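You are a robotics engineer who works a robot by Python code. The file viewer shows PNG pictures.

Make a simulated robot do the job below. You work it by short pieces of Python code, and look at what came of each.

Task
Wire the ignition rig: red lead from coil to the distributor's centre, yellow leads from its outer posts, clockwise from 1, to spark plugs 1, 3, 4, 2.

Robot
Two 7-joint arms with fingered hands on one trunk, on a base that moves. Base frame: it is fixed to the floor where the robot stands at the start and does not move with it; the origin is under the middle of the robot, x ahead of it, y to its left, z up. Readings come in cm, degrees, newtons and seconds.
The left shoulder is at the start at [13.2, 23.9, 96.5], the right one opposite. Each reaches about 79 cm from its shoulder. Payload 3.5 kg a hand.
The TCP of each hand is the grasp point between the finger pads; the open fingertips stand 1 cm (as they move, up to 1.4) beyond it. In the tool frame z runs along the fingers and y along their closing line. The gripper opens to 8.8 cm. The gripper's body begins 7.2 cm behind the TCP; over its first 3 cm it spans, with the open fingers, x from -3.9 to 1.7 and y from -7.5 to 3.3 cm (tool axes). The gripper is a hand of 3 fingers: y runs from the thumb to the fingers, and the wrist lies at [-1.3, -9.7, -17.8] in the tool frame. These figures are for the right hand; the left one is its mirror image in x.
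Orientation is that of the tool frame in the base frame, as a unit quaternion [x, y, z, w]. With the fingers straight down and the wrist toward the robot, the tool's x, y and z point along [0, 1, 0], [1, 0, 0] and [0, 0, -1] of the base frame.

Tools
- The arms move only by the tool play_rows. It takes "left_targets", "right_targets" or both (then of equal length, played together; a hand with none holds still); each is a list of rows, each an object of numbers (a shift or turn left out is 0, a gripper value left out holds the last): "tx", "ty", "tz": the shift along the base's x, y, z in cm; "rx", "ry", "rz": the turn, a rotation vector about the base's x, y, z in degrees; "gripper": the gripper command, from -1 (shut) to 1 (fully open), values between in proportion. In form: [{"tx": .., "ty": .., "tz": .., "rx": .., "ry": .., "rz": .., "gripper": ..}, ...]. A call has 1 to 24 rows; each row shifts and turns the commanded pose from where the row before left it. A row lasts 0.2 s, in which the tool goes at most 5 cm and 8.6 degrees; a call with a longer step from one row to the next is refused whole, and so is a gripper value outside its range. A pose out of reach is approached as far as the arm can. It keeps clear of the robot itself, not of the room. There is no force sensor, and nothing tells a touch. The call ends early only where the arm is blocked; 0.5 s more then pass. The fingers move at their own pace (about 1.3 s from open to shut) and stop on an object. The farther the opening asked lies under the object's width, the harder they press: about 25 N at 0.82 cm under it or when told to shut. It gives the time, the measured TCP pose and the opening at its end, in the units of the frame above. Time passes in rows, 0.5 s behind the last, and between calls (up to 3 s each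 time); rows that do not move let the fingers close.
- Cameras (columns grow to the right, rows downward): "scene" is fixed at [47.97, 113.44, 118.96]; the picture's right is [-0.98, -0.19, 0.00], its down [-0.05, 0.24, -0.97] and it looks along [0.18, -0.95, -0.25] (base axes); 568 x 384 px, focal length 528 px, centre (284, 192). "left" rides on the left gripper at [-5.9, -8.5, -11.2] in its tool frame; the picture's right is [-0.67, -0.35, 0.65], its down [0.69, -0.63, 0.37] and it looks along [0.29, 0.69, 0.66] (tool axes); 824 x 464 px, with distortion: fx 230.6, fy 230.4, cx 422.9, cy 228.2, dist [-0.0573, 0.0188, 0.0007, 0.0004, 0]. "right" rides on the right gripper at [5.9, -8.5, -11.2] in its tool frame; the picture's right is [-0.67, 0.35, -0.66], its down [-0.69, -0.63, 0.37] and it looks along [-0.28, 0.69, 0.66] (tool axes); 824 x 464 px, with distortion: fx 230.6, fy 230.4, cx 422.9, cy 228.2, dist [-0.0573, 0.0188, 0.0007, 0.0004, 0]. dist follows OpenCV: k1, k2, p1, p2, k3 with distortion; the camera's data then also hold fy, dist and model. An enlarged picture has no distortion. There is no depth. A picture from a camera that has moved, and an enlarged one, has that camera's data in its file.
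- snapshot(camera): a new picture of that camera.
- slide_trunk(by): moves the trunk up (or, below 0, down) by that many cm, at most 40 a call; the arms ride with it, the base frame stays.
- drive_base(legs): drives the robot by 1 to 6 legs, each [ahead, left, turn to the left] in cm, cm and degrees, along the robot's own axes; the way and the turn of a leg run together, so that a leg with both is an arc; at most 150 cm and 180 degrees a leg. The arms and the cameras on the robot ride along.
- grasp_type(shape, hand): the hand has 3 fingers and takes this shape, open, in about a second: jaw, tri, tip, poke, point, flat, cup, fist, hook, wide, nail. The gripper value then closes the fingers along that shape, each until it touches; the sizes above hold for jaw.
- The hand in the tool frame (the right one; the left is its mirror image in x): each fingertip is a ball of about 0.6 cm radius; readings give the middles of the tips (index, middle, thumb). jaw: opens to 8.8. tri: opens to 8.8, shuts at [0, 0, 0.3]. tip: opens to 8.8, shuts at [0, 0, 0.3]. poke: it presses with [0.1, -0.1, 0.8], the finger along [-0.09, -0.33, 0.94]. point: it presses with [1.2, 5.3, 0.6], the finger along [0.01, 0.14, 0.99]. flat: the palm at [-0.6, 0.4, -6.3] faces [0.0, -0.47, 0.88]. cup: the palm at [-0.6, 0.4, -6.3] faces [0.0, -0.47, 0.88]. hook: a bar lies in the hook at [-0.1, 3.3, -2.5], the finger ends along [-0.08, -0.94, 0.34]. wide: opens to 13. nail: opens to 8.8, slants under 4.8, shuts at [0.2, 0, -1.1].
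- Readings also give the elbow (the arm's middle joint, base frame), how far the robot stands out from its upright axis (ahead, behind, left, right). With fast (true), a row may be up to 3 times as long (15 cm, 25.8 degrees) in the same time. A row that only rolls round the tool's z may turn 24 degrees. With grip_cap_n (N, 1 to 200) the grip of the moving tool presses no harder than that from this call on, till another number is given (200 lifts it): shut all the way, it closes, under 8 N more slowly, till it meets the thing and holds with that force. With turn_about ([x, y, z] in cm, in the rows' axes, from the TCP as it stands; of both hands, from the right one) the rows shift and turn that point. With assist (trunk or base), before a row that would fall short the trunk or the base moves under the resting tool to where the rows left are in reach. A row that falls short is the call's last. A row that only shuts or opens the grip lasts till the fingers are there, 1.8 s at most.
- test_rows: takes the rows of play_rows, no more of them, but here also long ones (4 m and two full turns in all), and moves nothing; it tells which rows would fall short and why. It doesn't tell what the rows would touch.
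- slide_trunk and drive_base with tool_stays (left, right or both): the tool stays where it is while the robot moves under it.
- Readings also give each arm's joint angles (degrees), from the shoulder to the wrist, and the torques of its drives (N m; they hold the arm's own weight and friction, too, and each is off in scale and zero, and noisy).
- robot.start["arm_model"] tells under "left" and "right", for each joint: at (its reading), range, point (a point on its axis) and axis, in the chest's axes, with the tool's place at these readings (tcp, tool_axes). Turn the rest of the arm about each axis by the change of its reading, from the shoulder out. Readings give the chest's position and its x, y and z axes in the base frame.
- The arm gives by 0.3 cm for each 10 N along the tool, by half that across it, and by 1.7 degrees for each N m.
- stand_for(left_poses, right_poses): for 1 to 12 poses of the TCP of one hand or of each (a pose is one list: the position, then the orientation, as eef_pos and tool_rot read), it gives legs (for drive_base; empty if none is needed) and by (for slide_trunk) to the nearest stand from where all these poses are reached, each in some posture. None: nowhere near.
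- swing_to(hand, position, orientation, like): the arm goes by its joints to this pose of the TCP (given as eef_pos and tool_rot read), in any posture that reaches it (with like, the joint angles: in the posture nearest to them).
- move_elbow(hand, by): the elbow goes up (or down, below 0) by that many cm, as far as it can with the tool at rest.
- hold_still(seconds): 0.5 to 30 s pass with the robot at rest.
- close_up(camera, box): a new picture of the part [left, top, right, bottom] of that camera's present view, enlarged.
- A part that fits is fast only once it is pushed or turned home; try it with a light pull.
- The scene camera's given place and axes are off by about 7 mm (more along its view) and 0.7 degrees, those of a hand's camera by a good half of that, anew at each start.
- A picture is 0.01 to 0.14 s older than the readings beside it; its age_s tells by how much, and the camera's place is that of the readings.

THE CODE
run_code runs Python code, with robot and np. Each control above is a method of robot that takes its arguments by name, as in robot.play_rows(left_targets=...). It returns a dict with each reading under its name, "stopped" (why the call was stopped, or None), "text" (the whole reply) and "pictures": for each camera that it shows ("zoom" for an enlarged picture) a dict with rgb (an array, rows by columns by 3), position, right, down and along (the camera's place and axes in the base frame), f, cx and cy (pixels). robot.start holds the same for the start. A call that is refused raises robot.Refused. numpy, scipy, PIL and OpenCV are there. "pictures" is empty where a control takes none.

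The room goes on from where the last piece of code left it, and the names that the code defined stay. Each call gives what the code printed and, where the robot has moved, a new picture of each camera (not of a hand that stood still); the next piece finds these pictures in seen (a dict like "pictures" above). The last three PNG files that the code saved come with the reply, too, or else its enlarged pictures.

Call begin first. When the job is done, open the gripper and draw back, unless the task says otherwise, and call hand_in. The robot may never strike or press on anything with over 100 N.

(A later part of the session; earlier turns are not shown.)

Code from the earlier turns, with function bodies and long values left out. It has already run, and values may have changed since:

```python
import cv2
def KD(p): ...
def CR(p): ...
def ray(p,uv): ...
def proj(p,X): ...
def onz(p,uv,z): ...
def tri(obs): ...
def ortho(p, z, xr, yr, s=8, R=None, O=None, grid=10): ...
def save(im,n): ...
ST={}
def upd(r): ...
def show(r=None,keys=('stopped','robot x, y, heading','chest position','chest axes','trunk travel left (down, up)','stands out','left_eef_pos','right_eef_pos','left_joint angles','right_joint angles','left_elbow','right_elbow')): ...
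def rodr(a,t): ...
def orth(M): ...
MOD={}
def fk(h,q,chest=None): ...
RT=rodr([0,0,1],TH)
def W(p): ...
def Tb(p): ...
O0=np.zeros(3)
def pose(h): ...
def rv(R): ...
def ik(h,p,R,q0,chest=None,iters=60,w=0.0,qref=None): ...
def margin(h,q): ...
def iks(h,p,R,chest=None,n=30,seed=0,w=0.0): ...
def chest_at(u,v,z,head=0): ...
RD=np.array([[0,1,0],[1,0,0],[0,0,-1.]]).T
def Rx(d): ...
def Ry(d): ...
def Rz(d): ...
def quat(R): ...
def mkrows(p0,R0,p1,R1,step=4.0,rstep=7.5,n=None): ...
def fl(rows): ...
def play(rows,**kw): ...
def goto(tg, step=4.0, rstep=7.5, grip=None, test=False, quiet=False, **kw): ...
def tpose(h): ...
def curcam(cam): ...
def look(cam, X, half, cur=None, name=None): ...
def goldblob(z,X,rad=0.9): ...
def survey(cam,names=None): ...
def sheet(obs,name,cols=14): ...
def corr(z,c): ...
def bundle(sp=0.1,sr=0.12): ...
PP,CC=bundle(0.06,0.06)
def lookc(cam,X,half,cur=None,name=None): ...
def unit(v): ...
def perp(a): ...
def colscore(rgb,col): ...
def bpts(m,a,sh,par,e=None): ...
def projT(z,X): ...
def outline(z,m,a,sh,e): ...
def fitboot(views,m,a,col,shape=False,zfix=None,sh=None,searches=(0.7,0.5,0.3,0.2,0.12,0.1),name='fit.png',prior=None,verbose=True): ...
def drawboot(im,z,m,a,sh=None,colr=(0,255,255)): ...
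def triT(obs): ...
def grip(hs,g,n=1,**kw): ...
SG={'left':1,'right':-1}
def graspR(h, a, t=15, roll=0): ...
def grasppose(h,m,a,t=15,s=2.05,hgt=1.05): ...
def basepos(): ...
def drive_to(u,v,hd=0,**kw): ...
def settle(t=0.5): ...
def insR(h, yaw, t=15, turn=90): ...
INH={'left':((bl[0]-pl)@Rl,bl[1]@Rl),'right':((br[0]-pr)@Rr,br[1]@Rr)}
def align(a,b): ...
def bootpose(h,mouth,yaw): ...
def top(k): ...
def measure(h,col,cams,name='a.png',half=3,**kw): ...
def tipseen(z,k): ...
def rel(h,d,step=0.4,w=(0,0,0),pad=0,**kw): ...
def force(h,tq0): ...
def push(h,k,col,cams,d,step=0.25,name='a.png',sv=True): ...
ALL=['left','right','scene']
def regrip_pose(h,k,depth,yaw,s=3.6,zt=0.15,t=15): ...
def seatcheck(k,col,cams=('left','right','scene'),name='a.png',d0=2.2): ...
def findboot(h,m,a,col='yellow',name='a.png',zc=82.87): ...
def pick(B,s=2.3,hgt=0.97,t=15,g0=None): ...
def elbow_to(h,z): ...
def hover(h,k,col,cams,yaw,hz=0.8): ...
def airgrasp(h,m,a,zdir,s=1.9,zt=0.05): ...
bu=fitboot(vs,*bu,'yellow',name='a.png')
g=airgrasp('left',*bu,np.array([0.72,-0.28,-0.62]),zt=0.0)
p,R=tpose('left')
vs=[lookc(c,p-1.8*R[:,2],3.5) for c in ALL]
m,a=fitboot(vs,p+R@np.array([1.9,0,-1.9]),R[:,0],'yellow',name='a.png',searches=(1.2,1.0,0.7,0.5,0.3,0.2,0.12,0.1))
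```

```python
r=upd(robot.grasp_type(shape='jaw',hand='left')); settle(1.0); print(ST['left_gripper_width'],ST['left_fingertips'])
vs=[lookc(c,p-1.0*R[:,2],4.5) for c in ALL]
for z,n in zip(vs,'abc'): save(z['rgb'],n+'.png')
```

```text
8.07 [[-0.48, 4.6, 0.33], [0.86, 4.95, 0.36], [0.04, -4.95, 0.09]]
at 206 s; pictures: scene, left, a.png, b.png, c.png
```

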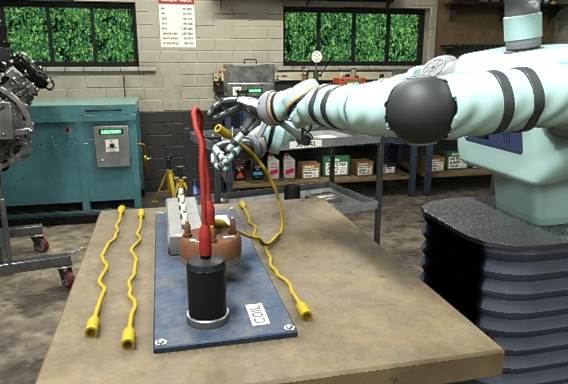

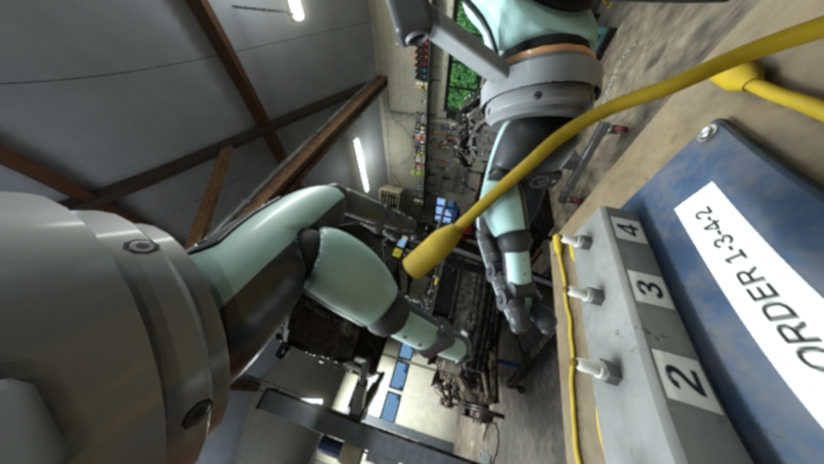

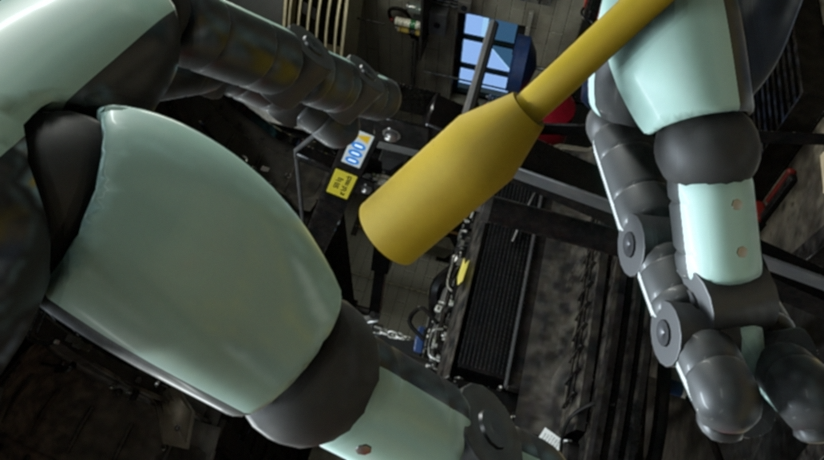

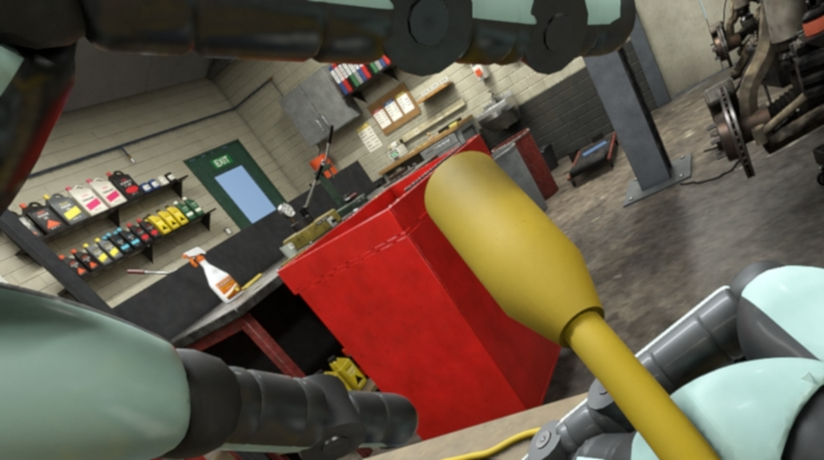

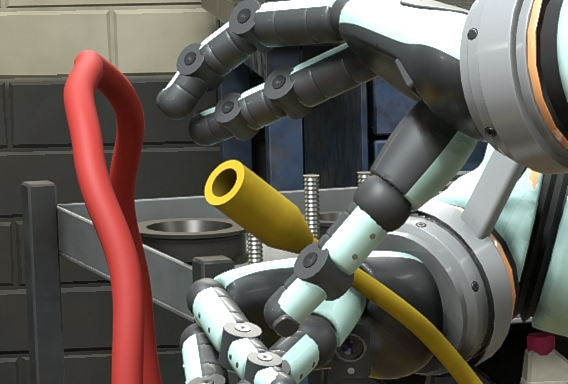

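```python
m0,e=triT([(vs[0],(385,236)),(vs[1],(462,188)),(vs[2],(224,182))]); m1,e2=triT([(vs[0],(530,108)),(vs[1],(584,328))]); print(m0,e,m1,e2)
bu=fitboot(vs[:2],m0,m0-m1,'yellow',name=None)
g=airgrasp('left',*bu,np.array([0.72,-0.28,-0.62]),zt=0.25)
goto({'left':g},step=0.6); grip('left',-0.35,n=2); settle()
p,R=tpose('left'); INH['left']=((bu[0]-p)@R,bu[1]@R)
m,a,vs=measure('left','yellow',['left','right'])
def drawtips(h,z,name):
    p,R=tpose(h); im=np.ascontiguousarray(z['rgb']).copy()
    for t in p+np.array(ST[h+'_fingertips'])@R.T:
        o=Tb(z['position']); b,c=perp(unit(t-o)); an=np.linspace(0,6.29,40)
        uv=projT(z,t+0.6*(np.cos(an)[:,None]*b+np.sin(an)[:,None]*c)); cv2.polylines(im,[(uv*16).astype(np.int32)],True,(255,0,0),1,cv2.LINE_AA,4)
    save(im,name)
drawtips('left',lookc('left',p,3),'b.png'); drawtips('left',lookc('right',p,3),'c.png'); print(ST['left_fingertips'])
```

```text
[ 78.08 -21.04 105.23] [0.09 0.07 0.09] [ 75.27 -23.15 102.72] [0.02 0.02]
mouth [ 78.14 -21.08 105.13] axis [0.668, 0.48, 0.569] n [68, 75] med 0.012 sd [0.007, 0.005, 0.006, 0.002, 0.003] 
left at [ 76.62 -21.94 104.35] err [-0.07 -0.01  0.14] rot err 0.24 q [ 94.  26. -75.  87.  20. -39.  56.] elb [ 55.  20. 113.] w 8.07
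mouth [ 78.19 -21.06 105.13] axis [0.663, 0.477, 0.577] n [45, 64] med 0.009 sd [0.01, 0.007, 0.009, 0.003, 0.003] 
left in hand (array([ 1.91, -0.05,  0.4 ]), array([ 1.  ,  0.01, -0.01]))
[[-0.45, 2.01, 0.3], [0.93, 2.0, 0.35], [0.0, -2.04, 0.19]]
at 214 s; pictures: scene, left, a.png, b.png, c.png
```

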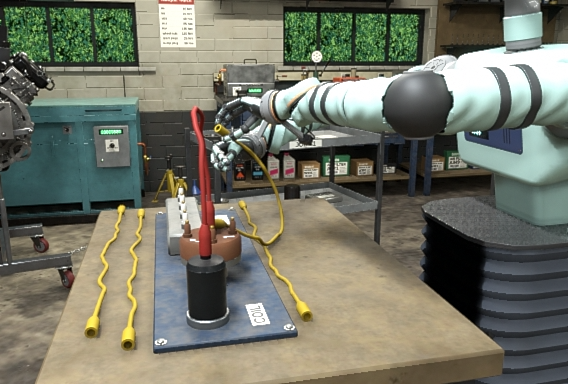

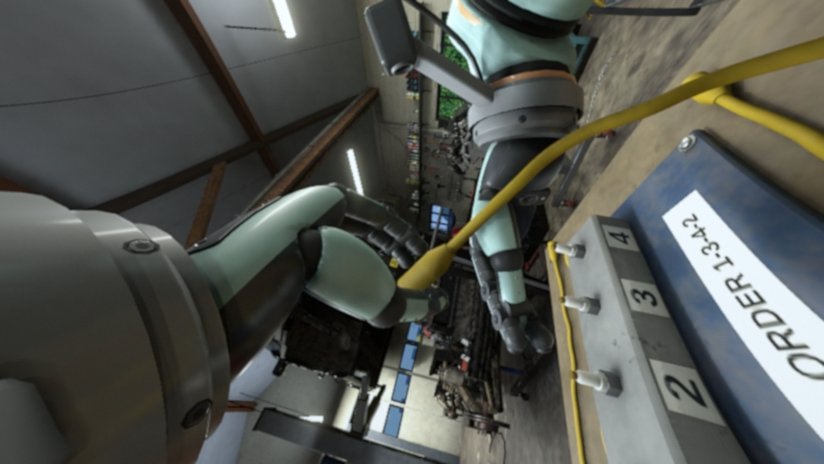

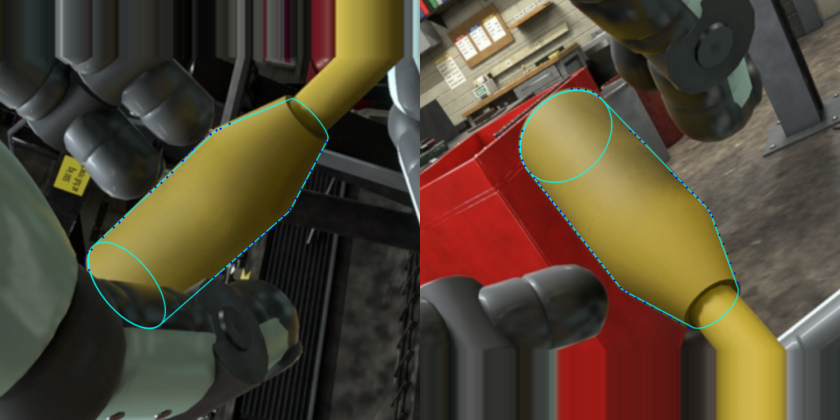

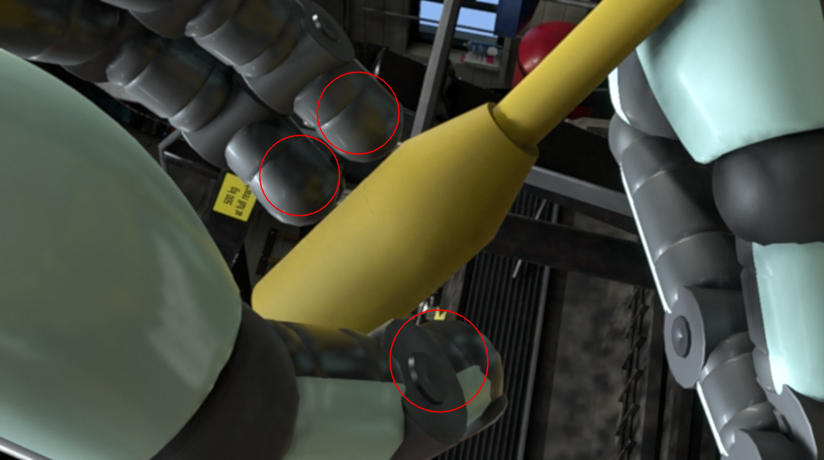

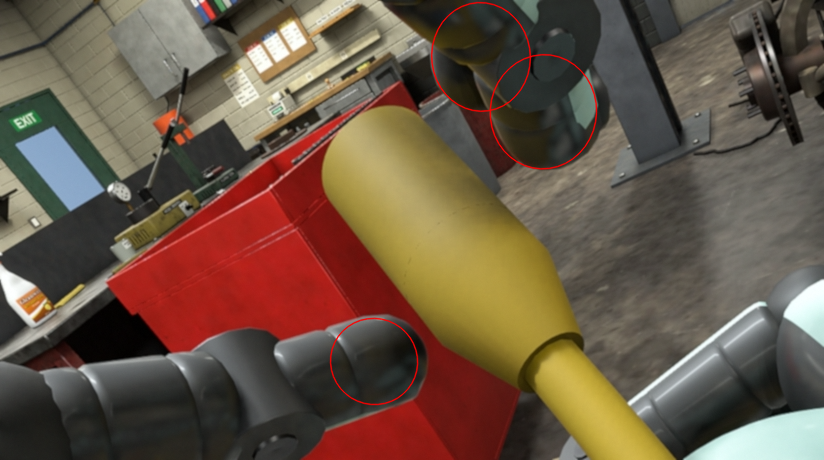

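```python
def inhand_report(h):
    m,a=INH[h]; s=SG[h]; tips=np.array(ST[h+'_fingertips']); out=[]
    for t in tips:
        c=m+a*((t-m)@a); out.append((round(float((m-c)@a),2),round(float(c[2]-t[2]),2)))
    print('   (s, outward offset) idx/mid/thumb',out,'t=%.0f'%np.degrees(np.arctan2(a[2],abs(a[0]))),'w',ST[h+'_gripper_width'],tips.tolist())
rel('left',0.12*R[:,2],pad=2)
m,a,vs=measure('left','yellow',['left','right'],name=None); inhand_report('left')
for cap in (6,12):
    grip('left',-1,n=4,grip_cap_n=cap)
    m,a,vs=measure('left','yellow',['left','right']); inhand_report('left')
drawtips('left',lookc('left',p,3),'b.png'); drawtips('left',lookc('right',p,3),'c.png')
```

```text
mouth [ 78.15 -21.1  105.15] axis [0.651, 0.471, 0.595] n [37, 65] med 0.011 sd [0.013, 0.008, 0.012, 0.002, 0.005] 
left in hand (array([1.96, 0.01, 0.13]), array([ 1.  ,  0.02, -0.03]))
   (s, outward offset) idx/mid/thumb [(2.37, -0.1), (0.99, -0.19), (2.01, -0.0)] t=-2 w 2.92 [[-0.45, 2.01, 0.3], [0.93, 2.0, 0.35], [0.0, -2.04, 0.19]]
mouth [ 78.2  -21.02 105.08] axis [0.665, 0.5, 0.554] n [31, 61] med 0.014 sd [0.01, 0.008, 0.014, 0.003, 0.005] 
left in hand (array([ 2.  , -0.1 ,  0.21]), array([ 1.  , -0.02, -0.  ]))
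   (s, outward offset) idx/mid/thumb [(2.53, -0.12), (1.17, -0.1), (2.0, 0.01)] t=-0 w 1.51 [[-0.5, 1.14, 0.33], [0.86, 1.18, 0.31], [-0.02, -1.34, 0.2]]
mouth [ 78.2  -21.05 105.09] axis [0.679, 0.488, 0.549] n [33, 55] med 0.013 sd [0.01, 0.008, 0.014, 0.003, 0.005] 
left in hand (array([ 1.99, -0.07,  0.21]), array([ 1.  , -0.01,  0.01]))
   (s, outward offset) idx/mid/thumb [(2.49, -0.14), (1.14, -0.12), (1.89, -0.03)] t=1 w 1.43 [[-0.49, 1.11, 0.31], [0.86, 1.18, 0.31], [0.08, -1.32, 0.21]]
at 226 s; pictures: scene, left, a.png, b.png, c.png
```

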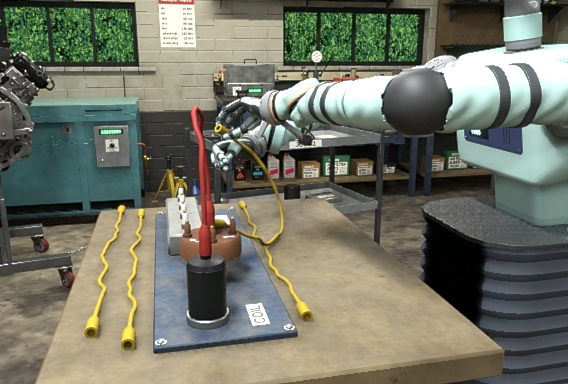

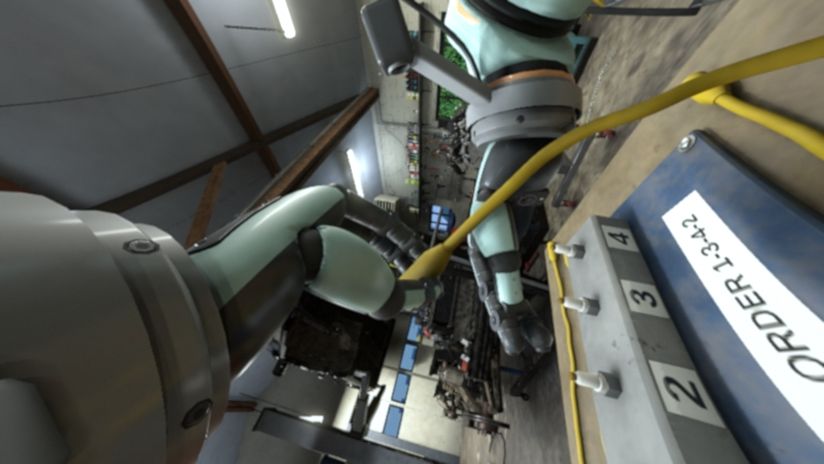

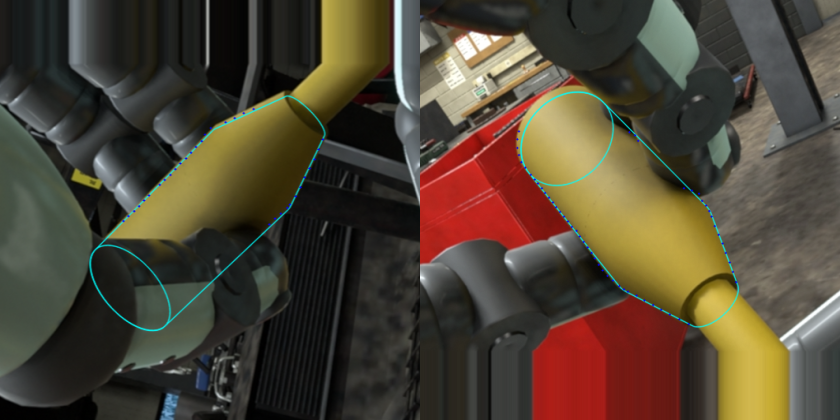

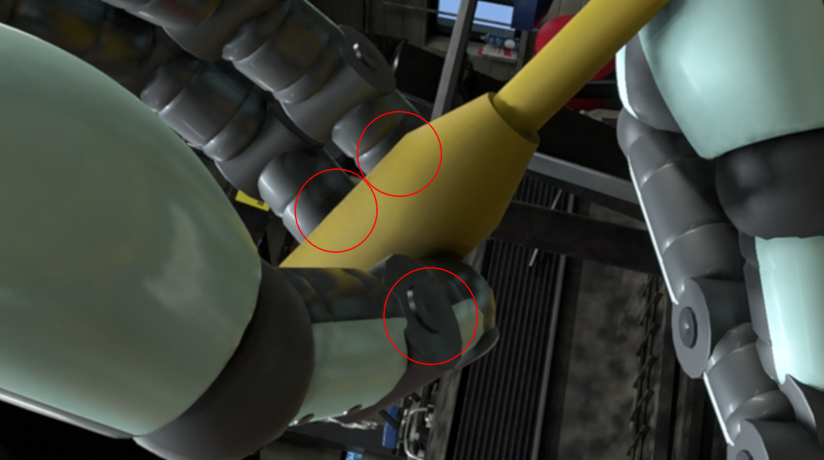

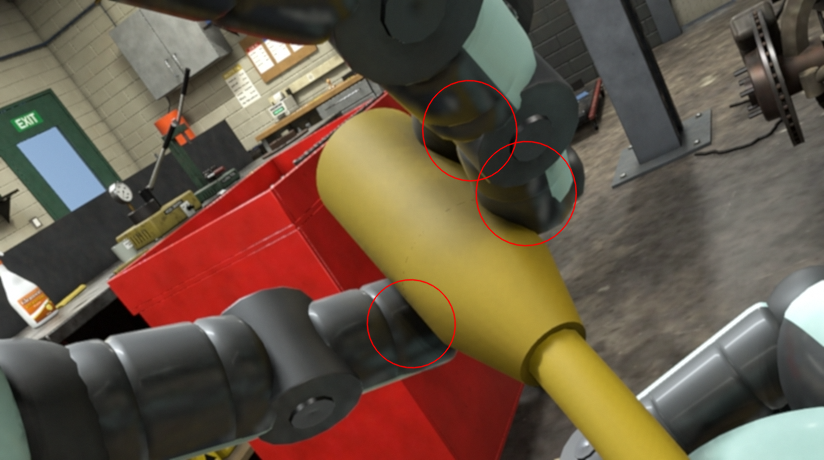

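```python
settle(6); m,a,vs=measure('left','yellow',['left','right'],name=None); inhand_report('left')
grip('left',-1,n=4,grip_cap_n=18); m,a,vs=measure('left','yellow',['left','right'],name=None); inhand_report('left')
settle(4); m,a,vs=measure('left','yellow',['left','right']); inhand_report('left')
```

```text
mouth [ 78.14 -20.94 105.03] axis [0.655, 0.516, 0.551] n [34, 53] med 0.013 sd [0.01, 0.008, 0.013, 0.003, 0.005] 
left in hand (array([ 1.97, -0.2 ,  0.16]), array([ 1.  , -0.04, -0.01]))
   (s, outward offset) idx/mid/thumb [(2.39, -0.1), (1.12, 0.04), (1.85, -0.02)] t=-1 w 1.31 [[-0.37, 1.09, 0.29], [0.9, 1.1, 0.14], [0.08, -1.32, 0.21]]
mouth [ 78.14 -21.08 105.08] axis [0.671, 0.468, 0.574] n [36, 57] med 0.014 sd [0.01, 0.007, 0.012, 0.003, 0.005] 
left in hand (array([ 1.93, -0.06,  0.18]), array([ 1.  ,  0.02, -0.  ]))
   (s, outward offset) idx/mid/thumb [(2.48, -0.04), (1.01, 0.04), (1.87, -0.03)] t=-0 w 1.24 [[-0.57, 1.03, 0.22], [0.9, 1.1, 0.14], [0.08, -1.32, 0.21]]
mouth [ 78.13 -20.97 105.07] axis [0.643, 0.525, 0.558] n [34, 50] med 0.016 sd [0.01, 0.008, 0.013, 0.003, 0.005] 
left in hand (array([ 1.96, -0.16,  0.15]), array([ 1.  , -0.04, -0.03]))
   (s, outward offset) idx/mid/thumb [(2.51, -0.08), (1.12, 0.04), (1.88, -0.05)] t=-2 w 1.12 [[-0.49, 1.06, 0.3], [0.9, 1.1, 0.14], [0.04, -1.2, 0.25]]
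at 243 s; pictures: scene, left, a.png
```

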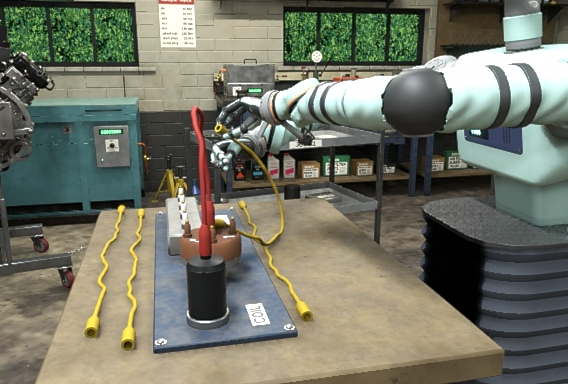

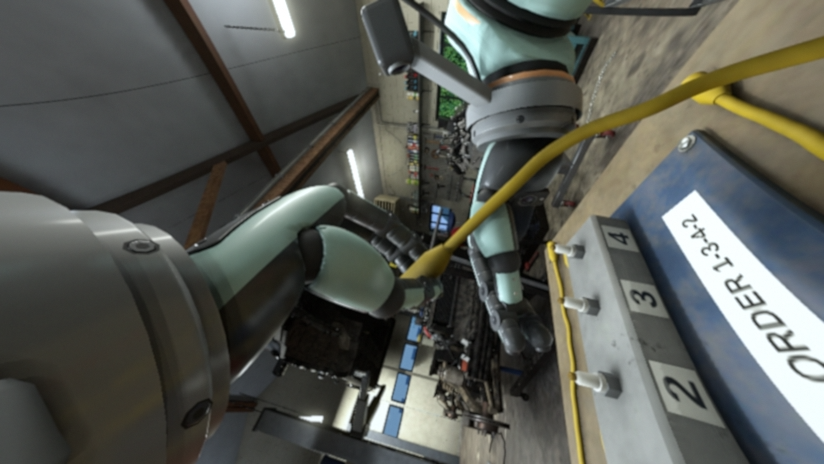

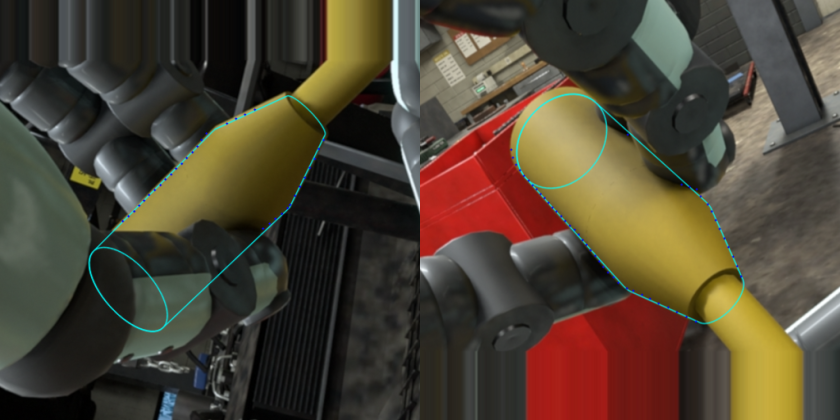

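```python
grip('left',-1,n=4,grip_cap_n=10); m,a,vs=measure('left','yellow',['left','right'],name=None); inhand_report('left')
settle(5); m,a,vs=measure('left','yellow',['left','right']); inhand_report('left')
```

```text
mouth [ 78.06 -21.   105.18] axis [0.628, 0.515, 0.583] n [24, 61] med 0.015 sd [0.014, 0.009, 0.009, 0.002, 0.005] 
left in hand (array([ 1.98, -0.07,  0.04]), array([ 1.  , -0.02, -0.05]))
   (s, outward offset) idx/mid/thumb [(2.51, -0.13), (1.07, -0.2), (1.98, -0.02)] t=-3 w 1.28 [[-0.49, 1.06, 0.3], [0.95, 1.09, 0.29], [-0.02, -1.29, 0.16]]
mouth [ 78.07 -21.   105.18] axis [0.628, 0.514, 0.585] n [26, 62] med 0.013 sd [0.013, 0.008, 0.009, 0.002, 0.005] 
left in hand (array([ 1.98, -0.07,  0.04]), array([ 1.  , -0.02, -0.05]))
   (s, outward offset) idx/mid/thumb [(2.5, -0.13), (1.06, -0.2), (1.98, -0.02)] t=-3 w 1.24 [[-0.49, 1.06, 0.3], [0.95, 1.09, 0.29], [-0.02, -1.29, 0.16]]
at 253 s; pictures: scene, a.png
```

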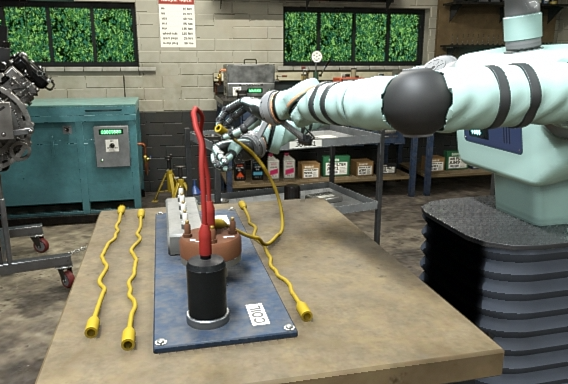

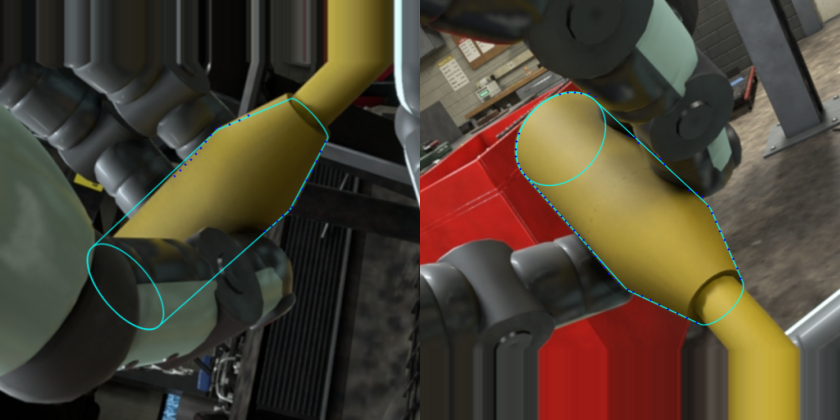

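```python
p,R=tpose('left')
goto({'left':(p+np.array([0,2,4]),R)},step=1)
pr,Rr=tpose('right')
goto({'right':(pr+np.array([2,-12,0]),Rr)},step=2)
goto({'right':([74,-42,104],insR('right',10,turn=70))},step=3)
r=upd(robot.grasp_type(shape='jaw',hand='right'))
R2=align(R[:,0],unit([0.35,0.45,0.82]))@R
goto({'left':([75,-13,122],R2)},step=1.5)
print(ST['left_gripper_width'],ST['left_fingertips'],ST['right_gripper_width'])
m,a,vs=measure('left','yellow',['left'],name='a.png'); inhand_report('left')
```

```text
left at [ 76.57 -19.92 108.21] err [-0.16  0.09  0.08] rot err 0.00 q [ 99.  32. -76.  91.  27. -39.  55.] elb [ 55.  21. 116.] w 1.25
right at [ 78.98 -31.04  98.06] err [0.02 0.2  0.08] rot err 0.00 q [ 78.  78. -92.  86.  37.  29. 120.] elb [ 41. -54. 115.] w 0.0
right at [ 74.05 -42.11 104.03] err [ 0.05 -0.11  0.03] rot err 0.29 q [ 110.   96. -120.   90.   -4.   33.  151.] elb [ 35. -55. 123.] w 0.0
left at [ 75.31 -13.05 122.03] err [ 0.31 -0.05  0.03] rot err 0.40 q [113.  45. -76. 105.  33. -55.  51.] elb [ 52.  26. 125.] w 1.26
1.26 [[-0.4, 1.09, 0.18], [1.03, 1.12, 0.24], [-0.02, -1.29, 0.16]] 7.92
mouth [ 75.81 -12.12 123.53] axis [0.48, 0.313, 0.82] n [24] med 0.016 sd [0.377, 0.381, 0.09, 0.133, 0.008] 
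left in hand (array([ 1.82, -0.11, -0.13]), array([0.98, 0.13, 0.14]))
   (s, outward offset) idx/mid/thumb [(1.98, -0.59), (0.57, -0.45), (1.92, -0.56)] t=8 w 1.26 [[-0.4, 1.09, 0.18], [1.03, 1.12, 0.24], [-0.02, -1.29, 0.16]]
at 266 s; pictures: scene, right, left, a.png
```

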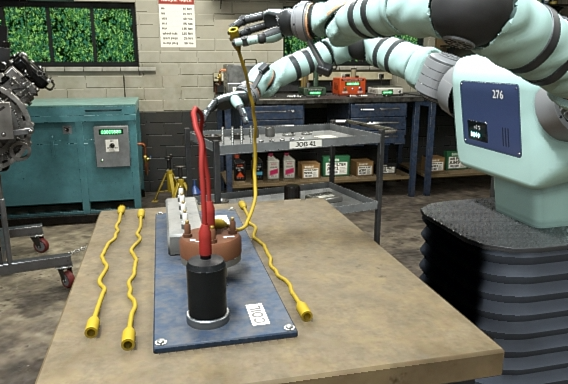

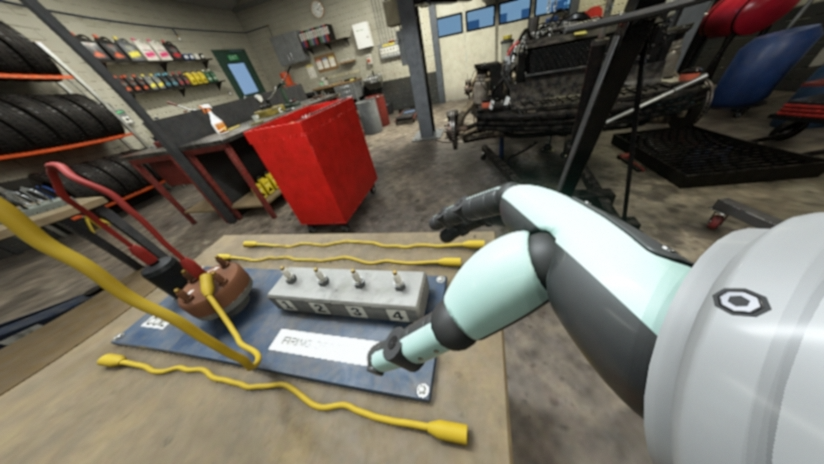

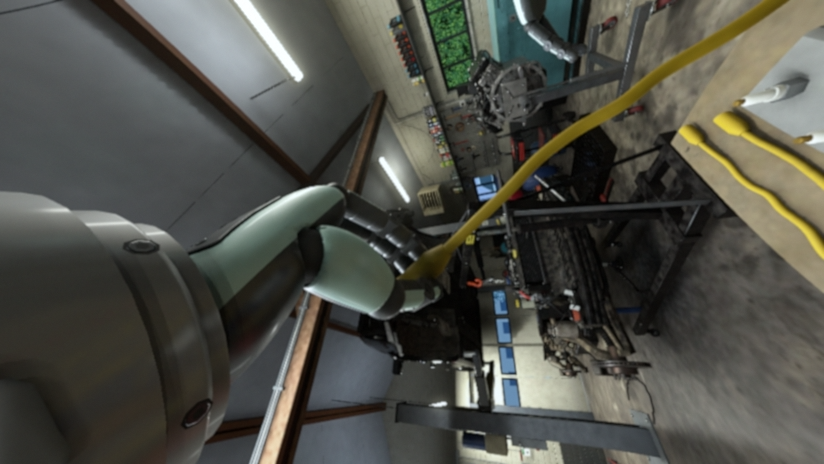

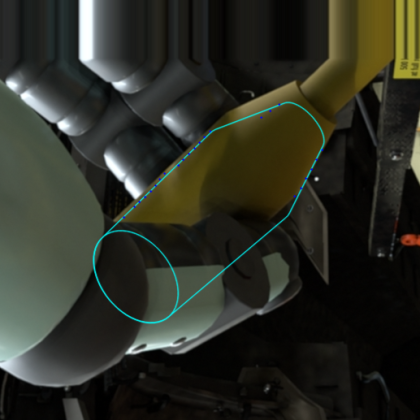

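```python
INH['left']=(np.array([1.98,-0.07,0.06]),unit([1,-0.02,-0.04]))
p,R=tpose('left')
goto({'left':([77,-8,128],R)},step=1.5)
r=upd(robot.slide_trunk(by=12)); print(r['stopped'],tpose('left')[0])
z=lookc('scene',[78,-6,95],14,name='a.png')
r=upd(robot.slide_trunk(by=11)); print(r['stopped'],tpose('left')[0],ST['left_gripper_width'])
z=lookc('scene',[78,-6,95],14,name='b.png')
```

```text
left at [ 76.79  -7.97 128.08] err [-0.21  0.03  0.08] rot err 0.00 q [119.  55. -77. 103.  43. -44.  40.] elb [ 50.  30. 128.] w 1.26
None [ 76.94  -8.11 139.74]
None [ 76.98  -8.11 150.75] 1.26
at 274 s; pictures: scene, right, left, a.png, b.png
```

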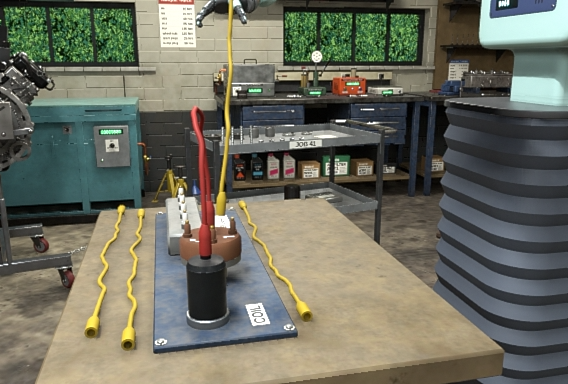

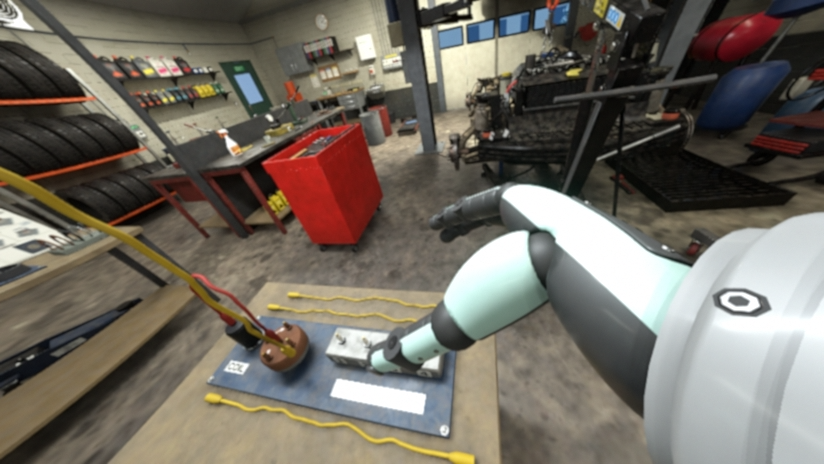

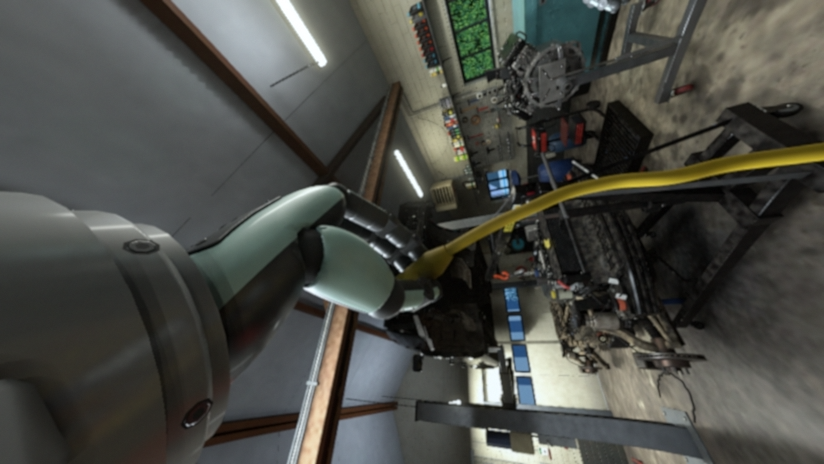

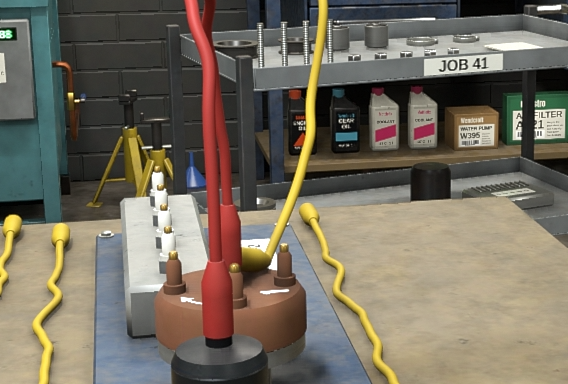

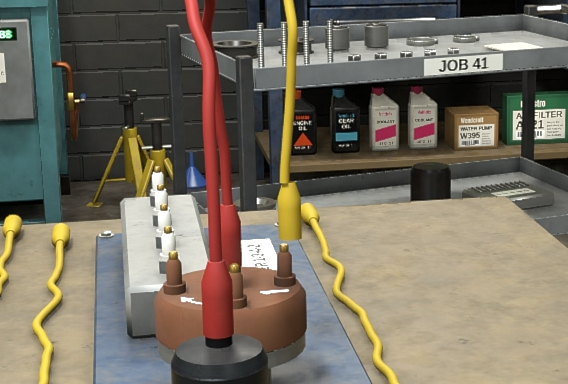

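```python
def swing(h,p,R,like):
    q,e,pts=ik(h,W(p),RT@R,like); print('ik',q.round(),round(e,2),Tb(pts[3]))
    r=upd(robot.swing_to(hand=h,position=W(p).tolist(),orientation=quat(RT@R),like=q.tolist())); print(r['stopped'],ST[h+'_joint angles'],tpose(h)[0],Tb(ST[h+'_elbow']))
swing('right',np.array([62,-40,116.]),insR('right',20,t=0),[30,45,-20,115,55,-45,110])
p,R=tpose('left')
goto({'left':([74,-9,157],R)},step=1.0)
goto({'left':([66,-14,159],R)},step=0.7)
grip('right',0.1)
goto({'right':([63,-24,102],insR('right',25,t=0))},step=2); settle(4)
z=lookc('scene',[66,-15,101],8,name='a.png'); z=lookc('right',[66,-15,101],6,name='b.png')
```

```text
ik [ 14.  83. -48.  97.  41.  42. 100.] 0.0 [ 23.59 -58.32 130.91]
None [13.3, 82.0, -47.6, 96.8, 40.7, 41.8, 100.1] [ 62.08 -40.06 115.98] [ 23.48 -58.15 130.88]
left at [ 73.7   -9.05 157.07] err [-0.3  -0.05  0.07] rot err 0.48 q [ 95.  38. -46.  90.  57. -56.   9.] elb [ 49.  25. 145.] w 1.27
left at [ 66.12 -14.07 158.99] err [ 0.12 -0.07 -0.01] rot err 0.41 q [102.  33. -46.  98.  58. -72.  24.] elb [ 49.  22. 148.] w 1.14
right at [ 63.   -23.87 102.04] err [-0.    0.13  0.04] rot err 0.12 q [  9.  44. -44.  88.  47.  27.  71.] elb [ 24. -48. 114.] w 4.79
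at 294 s; pictures: scene, right, left, a.png, b.png
```

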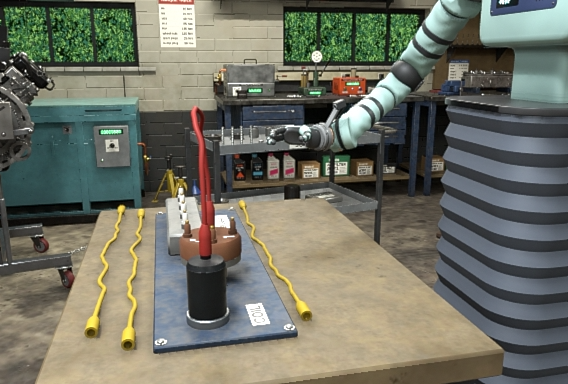

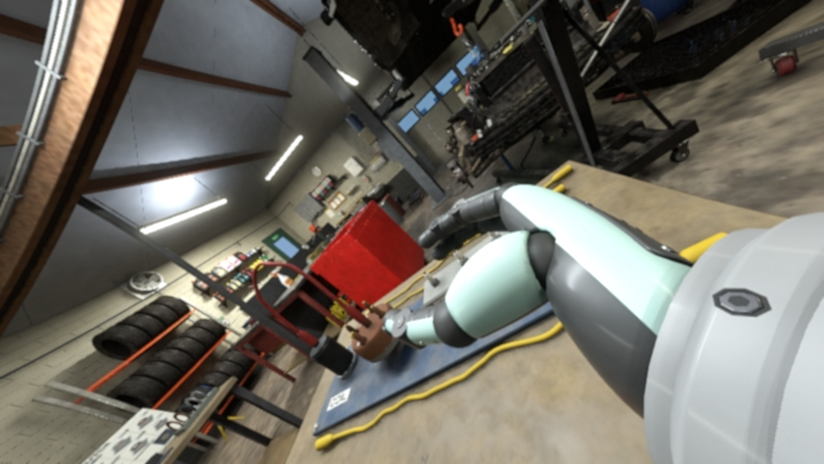

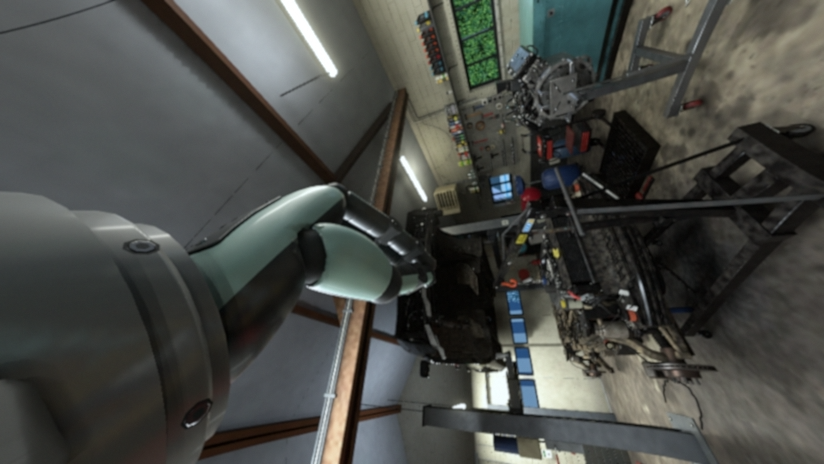

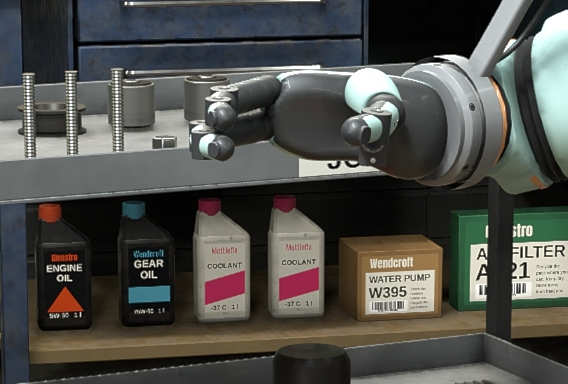

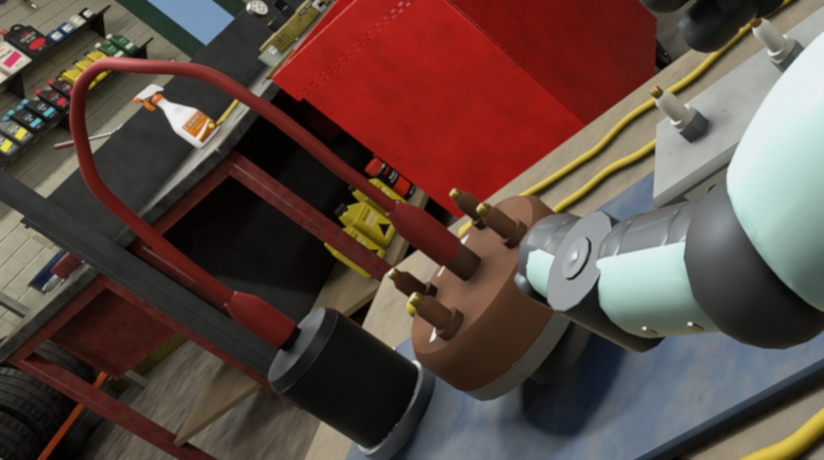

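```python
print(ST['left_gripper_width'],ST['left_fingertips'])
r=upd(robot.grasp_type(shape='jaw',hand='left'))
goto({'left':([62,0,140],Rz(-10)@RD)},step=3)
show()
```

```text
0.0 [[-0.32, 0.42, 0.3], [0.88, 0.04, 0.23], [0.05, -0.26, 0.19]]
left at [ 61.76   0.12 139.98] err [-0.24  0.12 -0.02] rot err 0.75 q [  99.   48.  -57.  104.  116. -116.  105.] elb [ 46.  30. 148.] w 8.02
stopped None
robot x, y, heading [17.42, 2.36, 23.2]
chest position [14.86, 1.28, 136.45]
chest axes [[0.9184, 0.3955, -0.002], [-0.3955, 0.9184, 0.0004], [0.0019, 0.0004, 1.0]]
trunk travel left (down, up) [-43.9, 1.6]
stands out [51.5, 26.4, 40.6, 51.3]
left_eef_pos [56.59, 24.74, 139.98]
right_eef_pos [67.29, 3.19, 102.09]
left_joint angles [99.4, 47.9, -56.6, 103.9, 116.1, -116.2, 105.3]
right_joint angles [8.6, 44.3, -43.4, 88.4, 46.8, 27.3, 71.2]
left_elbow [30.85, 45.61, 148.42]
right_elbow [41.6, -34.55, 114.17]
at 298 s; pictures: scene, left
```

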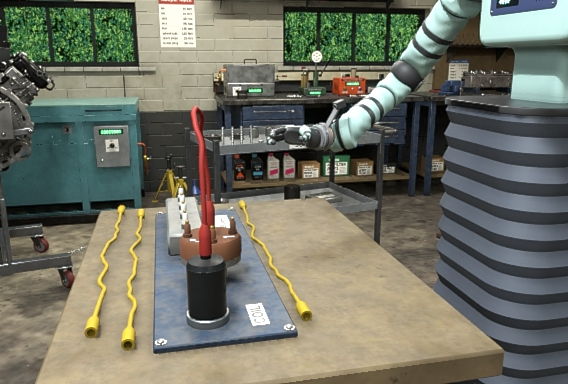

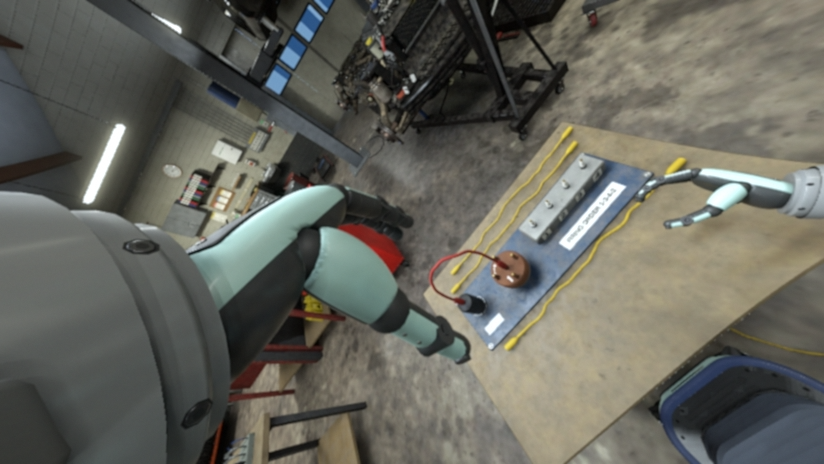

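```python
cl=corr(curcam('left'),CC['left'])
print(Tb(onz(cl,(735,330),0.4)),Tb(onz(cl,(820,355),0.4)))
goto({'right':([55,-42,112],RD)},step=4)
goto({'right':([40,-50,112],Rz(-30)@Ry(15)@RD)},step=4)
cr=corr(curcam('right'),CC['right'])
save(ortho(cr,0.4,(-40,90),(-110,30),s=6,grid=10,R=RT,O=O0),'a.png')
```

```text
[ 40.08 -30.93   0.4 ] [ 27.64 -36.39   0.4 ]
right at [ 55.17 -42.02 111.93] err [ 0.17 -0.02 -0.07] rot err 0.38 q [ 12.  93. -28. 127.  67. -58.  71.] elb [ 22. -59. 138.] w 4.78
right at [ 39.68 -50.   111.83] err [-0.32 -0.   -0.17] rot err 0.31 q [  0. 134. -46. 138.  60. -27. 102.] elb [ 20. -52. 156.] w 4.78
at 306 s; pictures: scene, right, a.png
```

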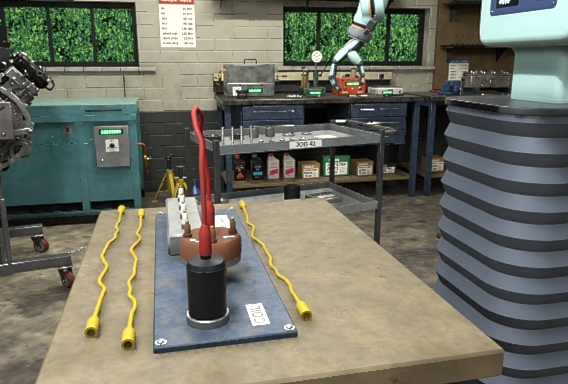

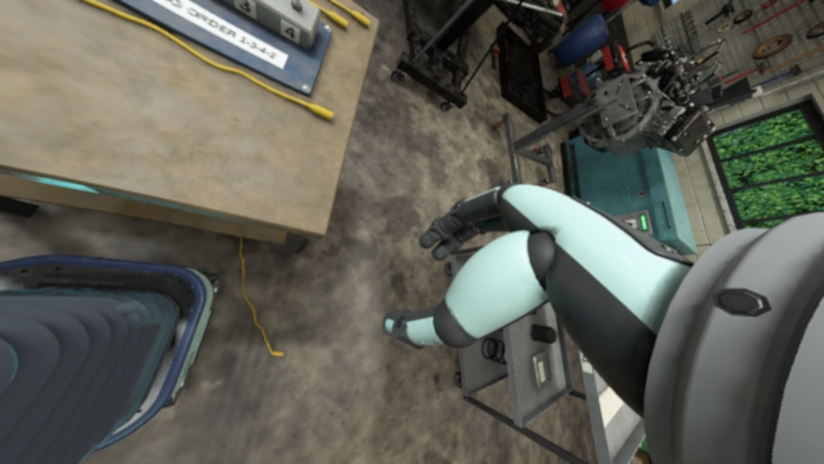

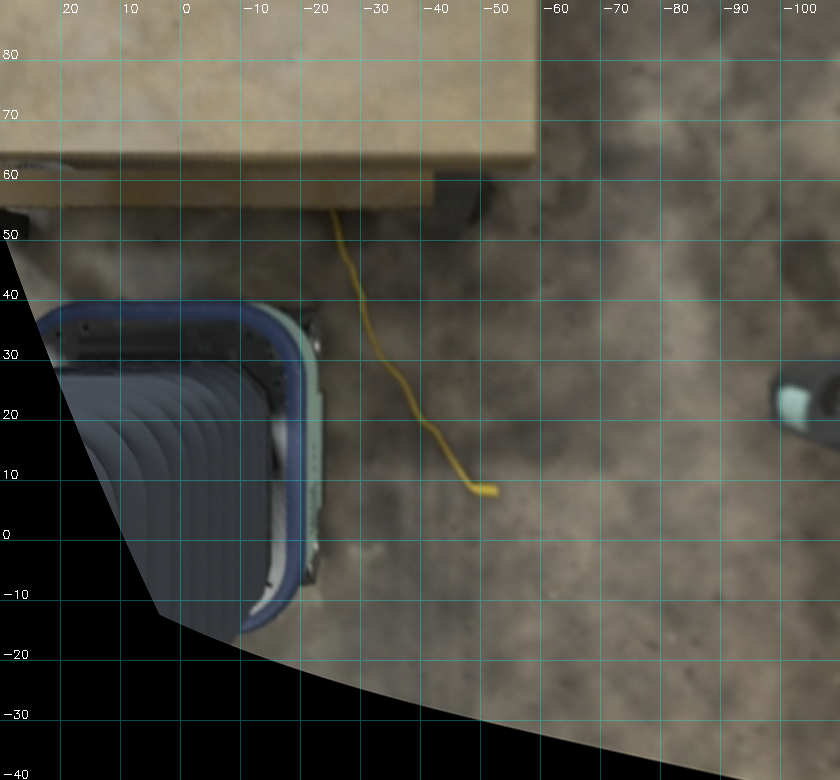

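```python
# tool orientation with wrist->TCP pointing straight down
Rdn=Ry(28.6)@RD
print(Rdn@np.array([-1.3,-9.7,-17.8]))
for z in (1,3,5,7,9,11,13,16,20):
    for nm,R in(('dn',Rdn),('RD',RD)):
        try:
            r=robot.stand_for(right_poses=[W([8,-50,z]).tolist()+quat(RT@R)]); print(z,nm,r['text'].replace('\n',' | '))
        except Exception as ex: print(z,nm,'ERR',ex)
```

```text
[ 0.   -1.3  20.27]
1 dn legs: None | by: None
1 RD legs: None | by: None
3 dn legs: None | by: None
3 RD legs: None | by: None
5 dn legs: None | by: None
5 RD legs: None | by: None
7 dn legs: None | by: None
7 RD legs: None | by: None
9 dn legs: None | by: None
9 RD legs: None | by: None
11 dn legs: None | by: None
11 RD legs: None | by: None
13 dn legs: None | by: None
13 RD legs: None | by: None
16 dn legs: [[-22.5, -15.0, 0.0]] | by: -40.0
16 RD legs: None | by: None
20 dn legs: [[-15.0, -15.0, 0.0]] | by: -40.0
20 RD legs: [[-30.0, -15.0, 0.0]] | by: -40.0
at 310 s; pictures: scene
```

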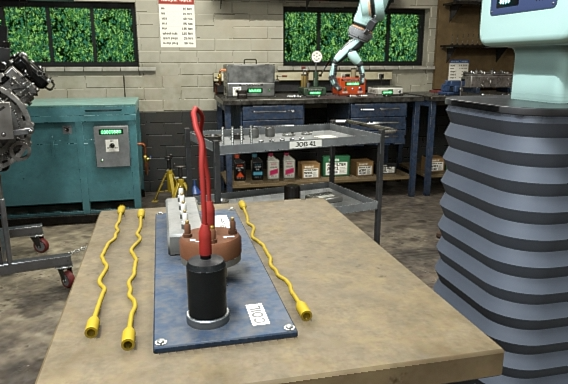

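```python
goto({'right':([55,-42,120],Rx(15)@RD),'left':([58,22,128],Rx(-15)@RD)},step=4)
drive_to(-25,-5)
r=upd(robot.slide_trunk(by=-22)); print(r['stopped'],Tb(ST['chest position']),ST['trunk travel left (down, up)'])
r=upd(robot.slide_trunk(by=ST['trunk travel left (down, up)'][0])); print(r['stopped'],Tb(ST['chest position']),ST['trunk travel left (down, up)'])
show()
from scipy.optimize import minimize
def lowest(h,tip,n=12):
    best=None; g=np.random.default_rng(0); rng=MOD[h]['rng']
    for i in range(n):
        f=lambda q:(lambda r:(r[0]+r[1]@tip)[2])(fk(h,q))
        s=minimize(f,g.uniform(rng[:,0],rng[:,1]),bounds=rng.tolist(),method='L-BFGS-B')
        if best is None or s.fun<best.fun: best=s
    p,R,pts,_=fk(h,best.x); return best.fun,best.x.round(),Tb(p+R@tip),Tb(pts[1]),Tb(pts[5])
for nm,tip in(('tcp',[0,0,0]),('index open',[0.5,4.9,0.2]),('flat',[0,9.0,-1.5])):
    print(nm,lowest('right',np.array(tip,float)))
```

```text
right at [ 55.04 -42.09 120.13] err [ 0.04 -0.09  0.13] rot err 0.27 q [ -6. 117. -11. 122. 104. -27.  44.] elb [ 21. -56. 150.] w 4.78
left at [ 58.25  21.92 127.92] err [ 0.25 -0.08 -0.08] rot err 0.39 q [ 45.  91. -29. 127. 101. -75.  80.] elb [ 28.  48. 141.] w 8.0
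base [-25.1  -4.8  -0.6] None
None [-23.17  -5.03 114.28] [-21.9, 23.5]
None [-11.96  -5.24  88.57] [0.0, 45.4]
stopped None
robot x, y, heading [-21.09, -14.44, 22.9]
chest position [-8.88, -9.57, 88.57]
chest axes [[0.7906, 0.3362, -0.5118], [-0.3912, 0.9203, 0.0003], [0.4711, 0.2, 0.8591]]
trunk travel left (down, up) [0.0, 45.4]
stands out [51.6, 25.2, 50.4, 53.1]
left_eef_pos [10.12, 27.76, 75.31]
right_eef_pos [30.71, -32.93, 69.51]
left_joint angles [52.4, 146.9, -29.7, 144.2, 126.3, -26.6, 50.0]
right_joint angles [72.9, 146.8, -74.8, 142.5, 128.2, -22.0, 13.3]
left_elbow [-22.16, 31.73, 109.94]
right_elbow [7.63, -52.31, 105.83]
tcp (np.float64(7.092910450326694), array([  32.,   -3.,   92.,   11.,  130.,   -5., -172.]), array([ -7.86, -29.27,   7.09]), array([ -7.86, -29.27,  86.37]), array([ -7.86, -29.27,  27.39]))
index open (np.float64(4.159473541929808), array([  32.,   -3.,   92.,   11., -136.,    2.,    7.]), array([ -7.86, -29.27,   4.16]), array([ -7.86, -29.27,  86.37]), array([ -7.87, -29.27,  27.39]))
flat (np.float64(2.561390915636985), array([  32.,   -3.,   92.,   11., -155.,   -8.,    5.]), array([ -7.86, -29.27,   2.56]), array([ -7.86, -29.27,  86.37]), array([ -7.86, -29.27,  27.39]))
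at 324 s; pictures: scene, right, left
```

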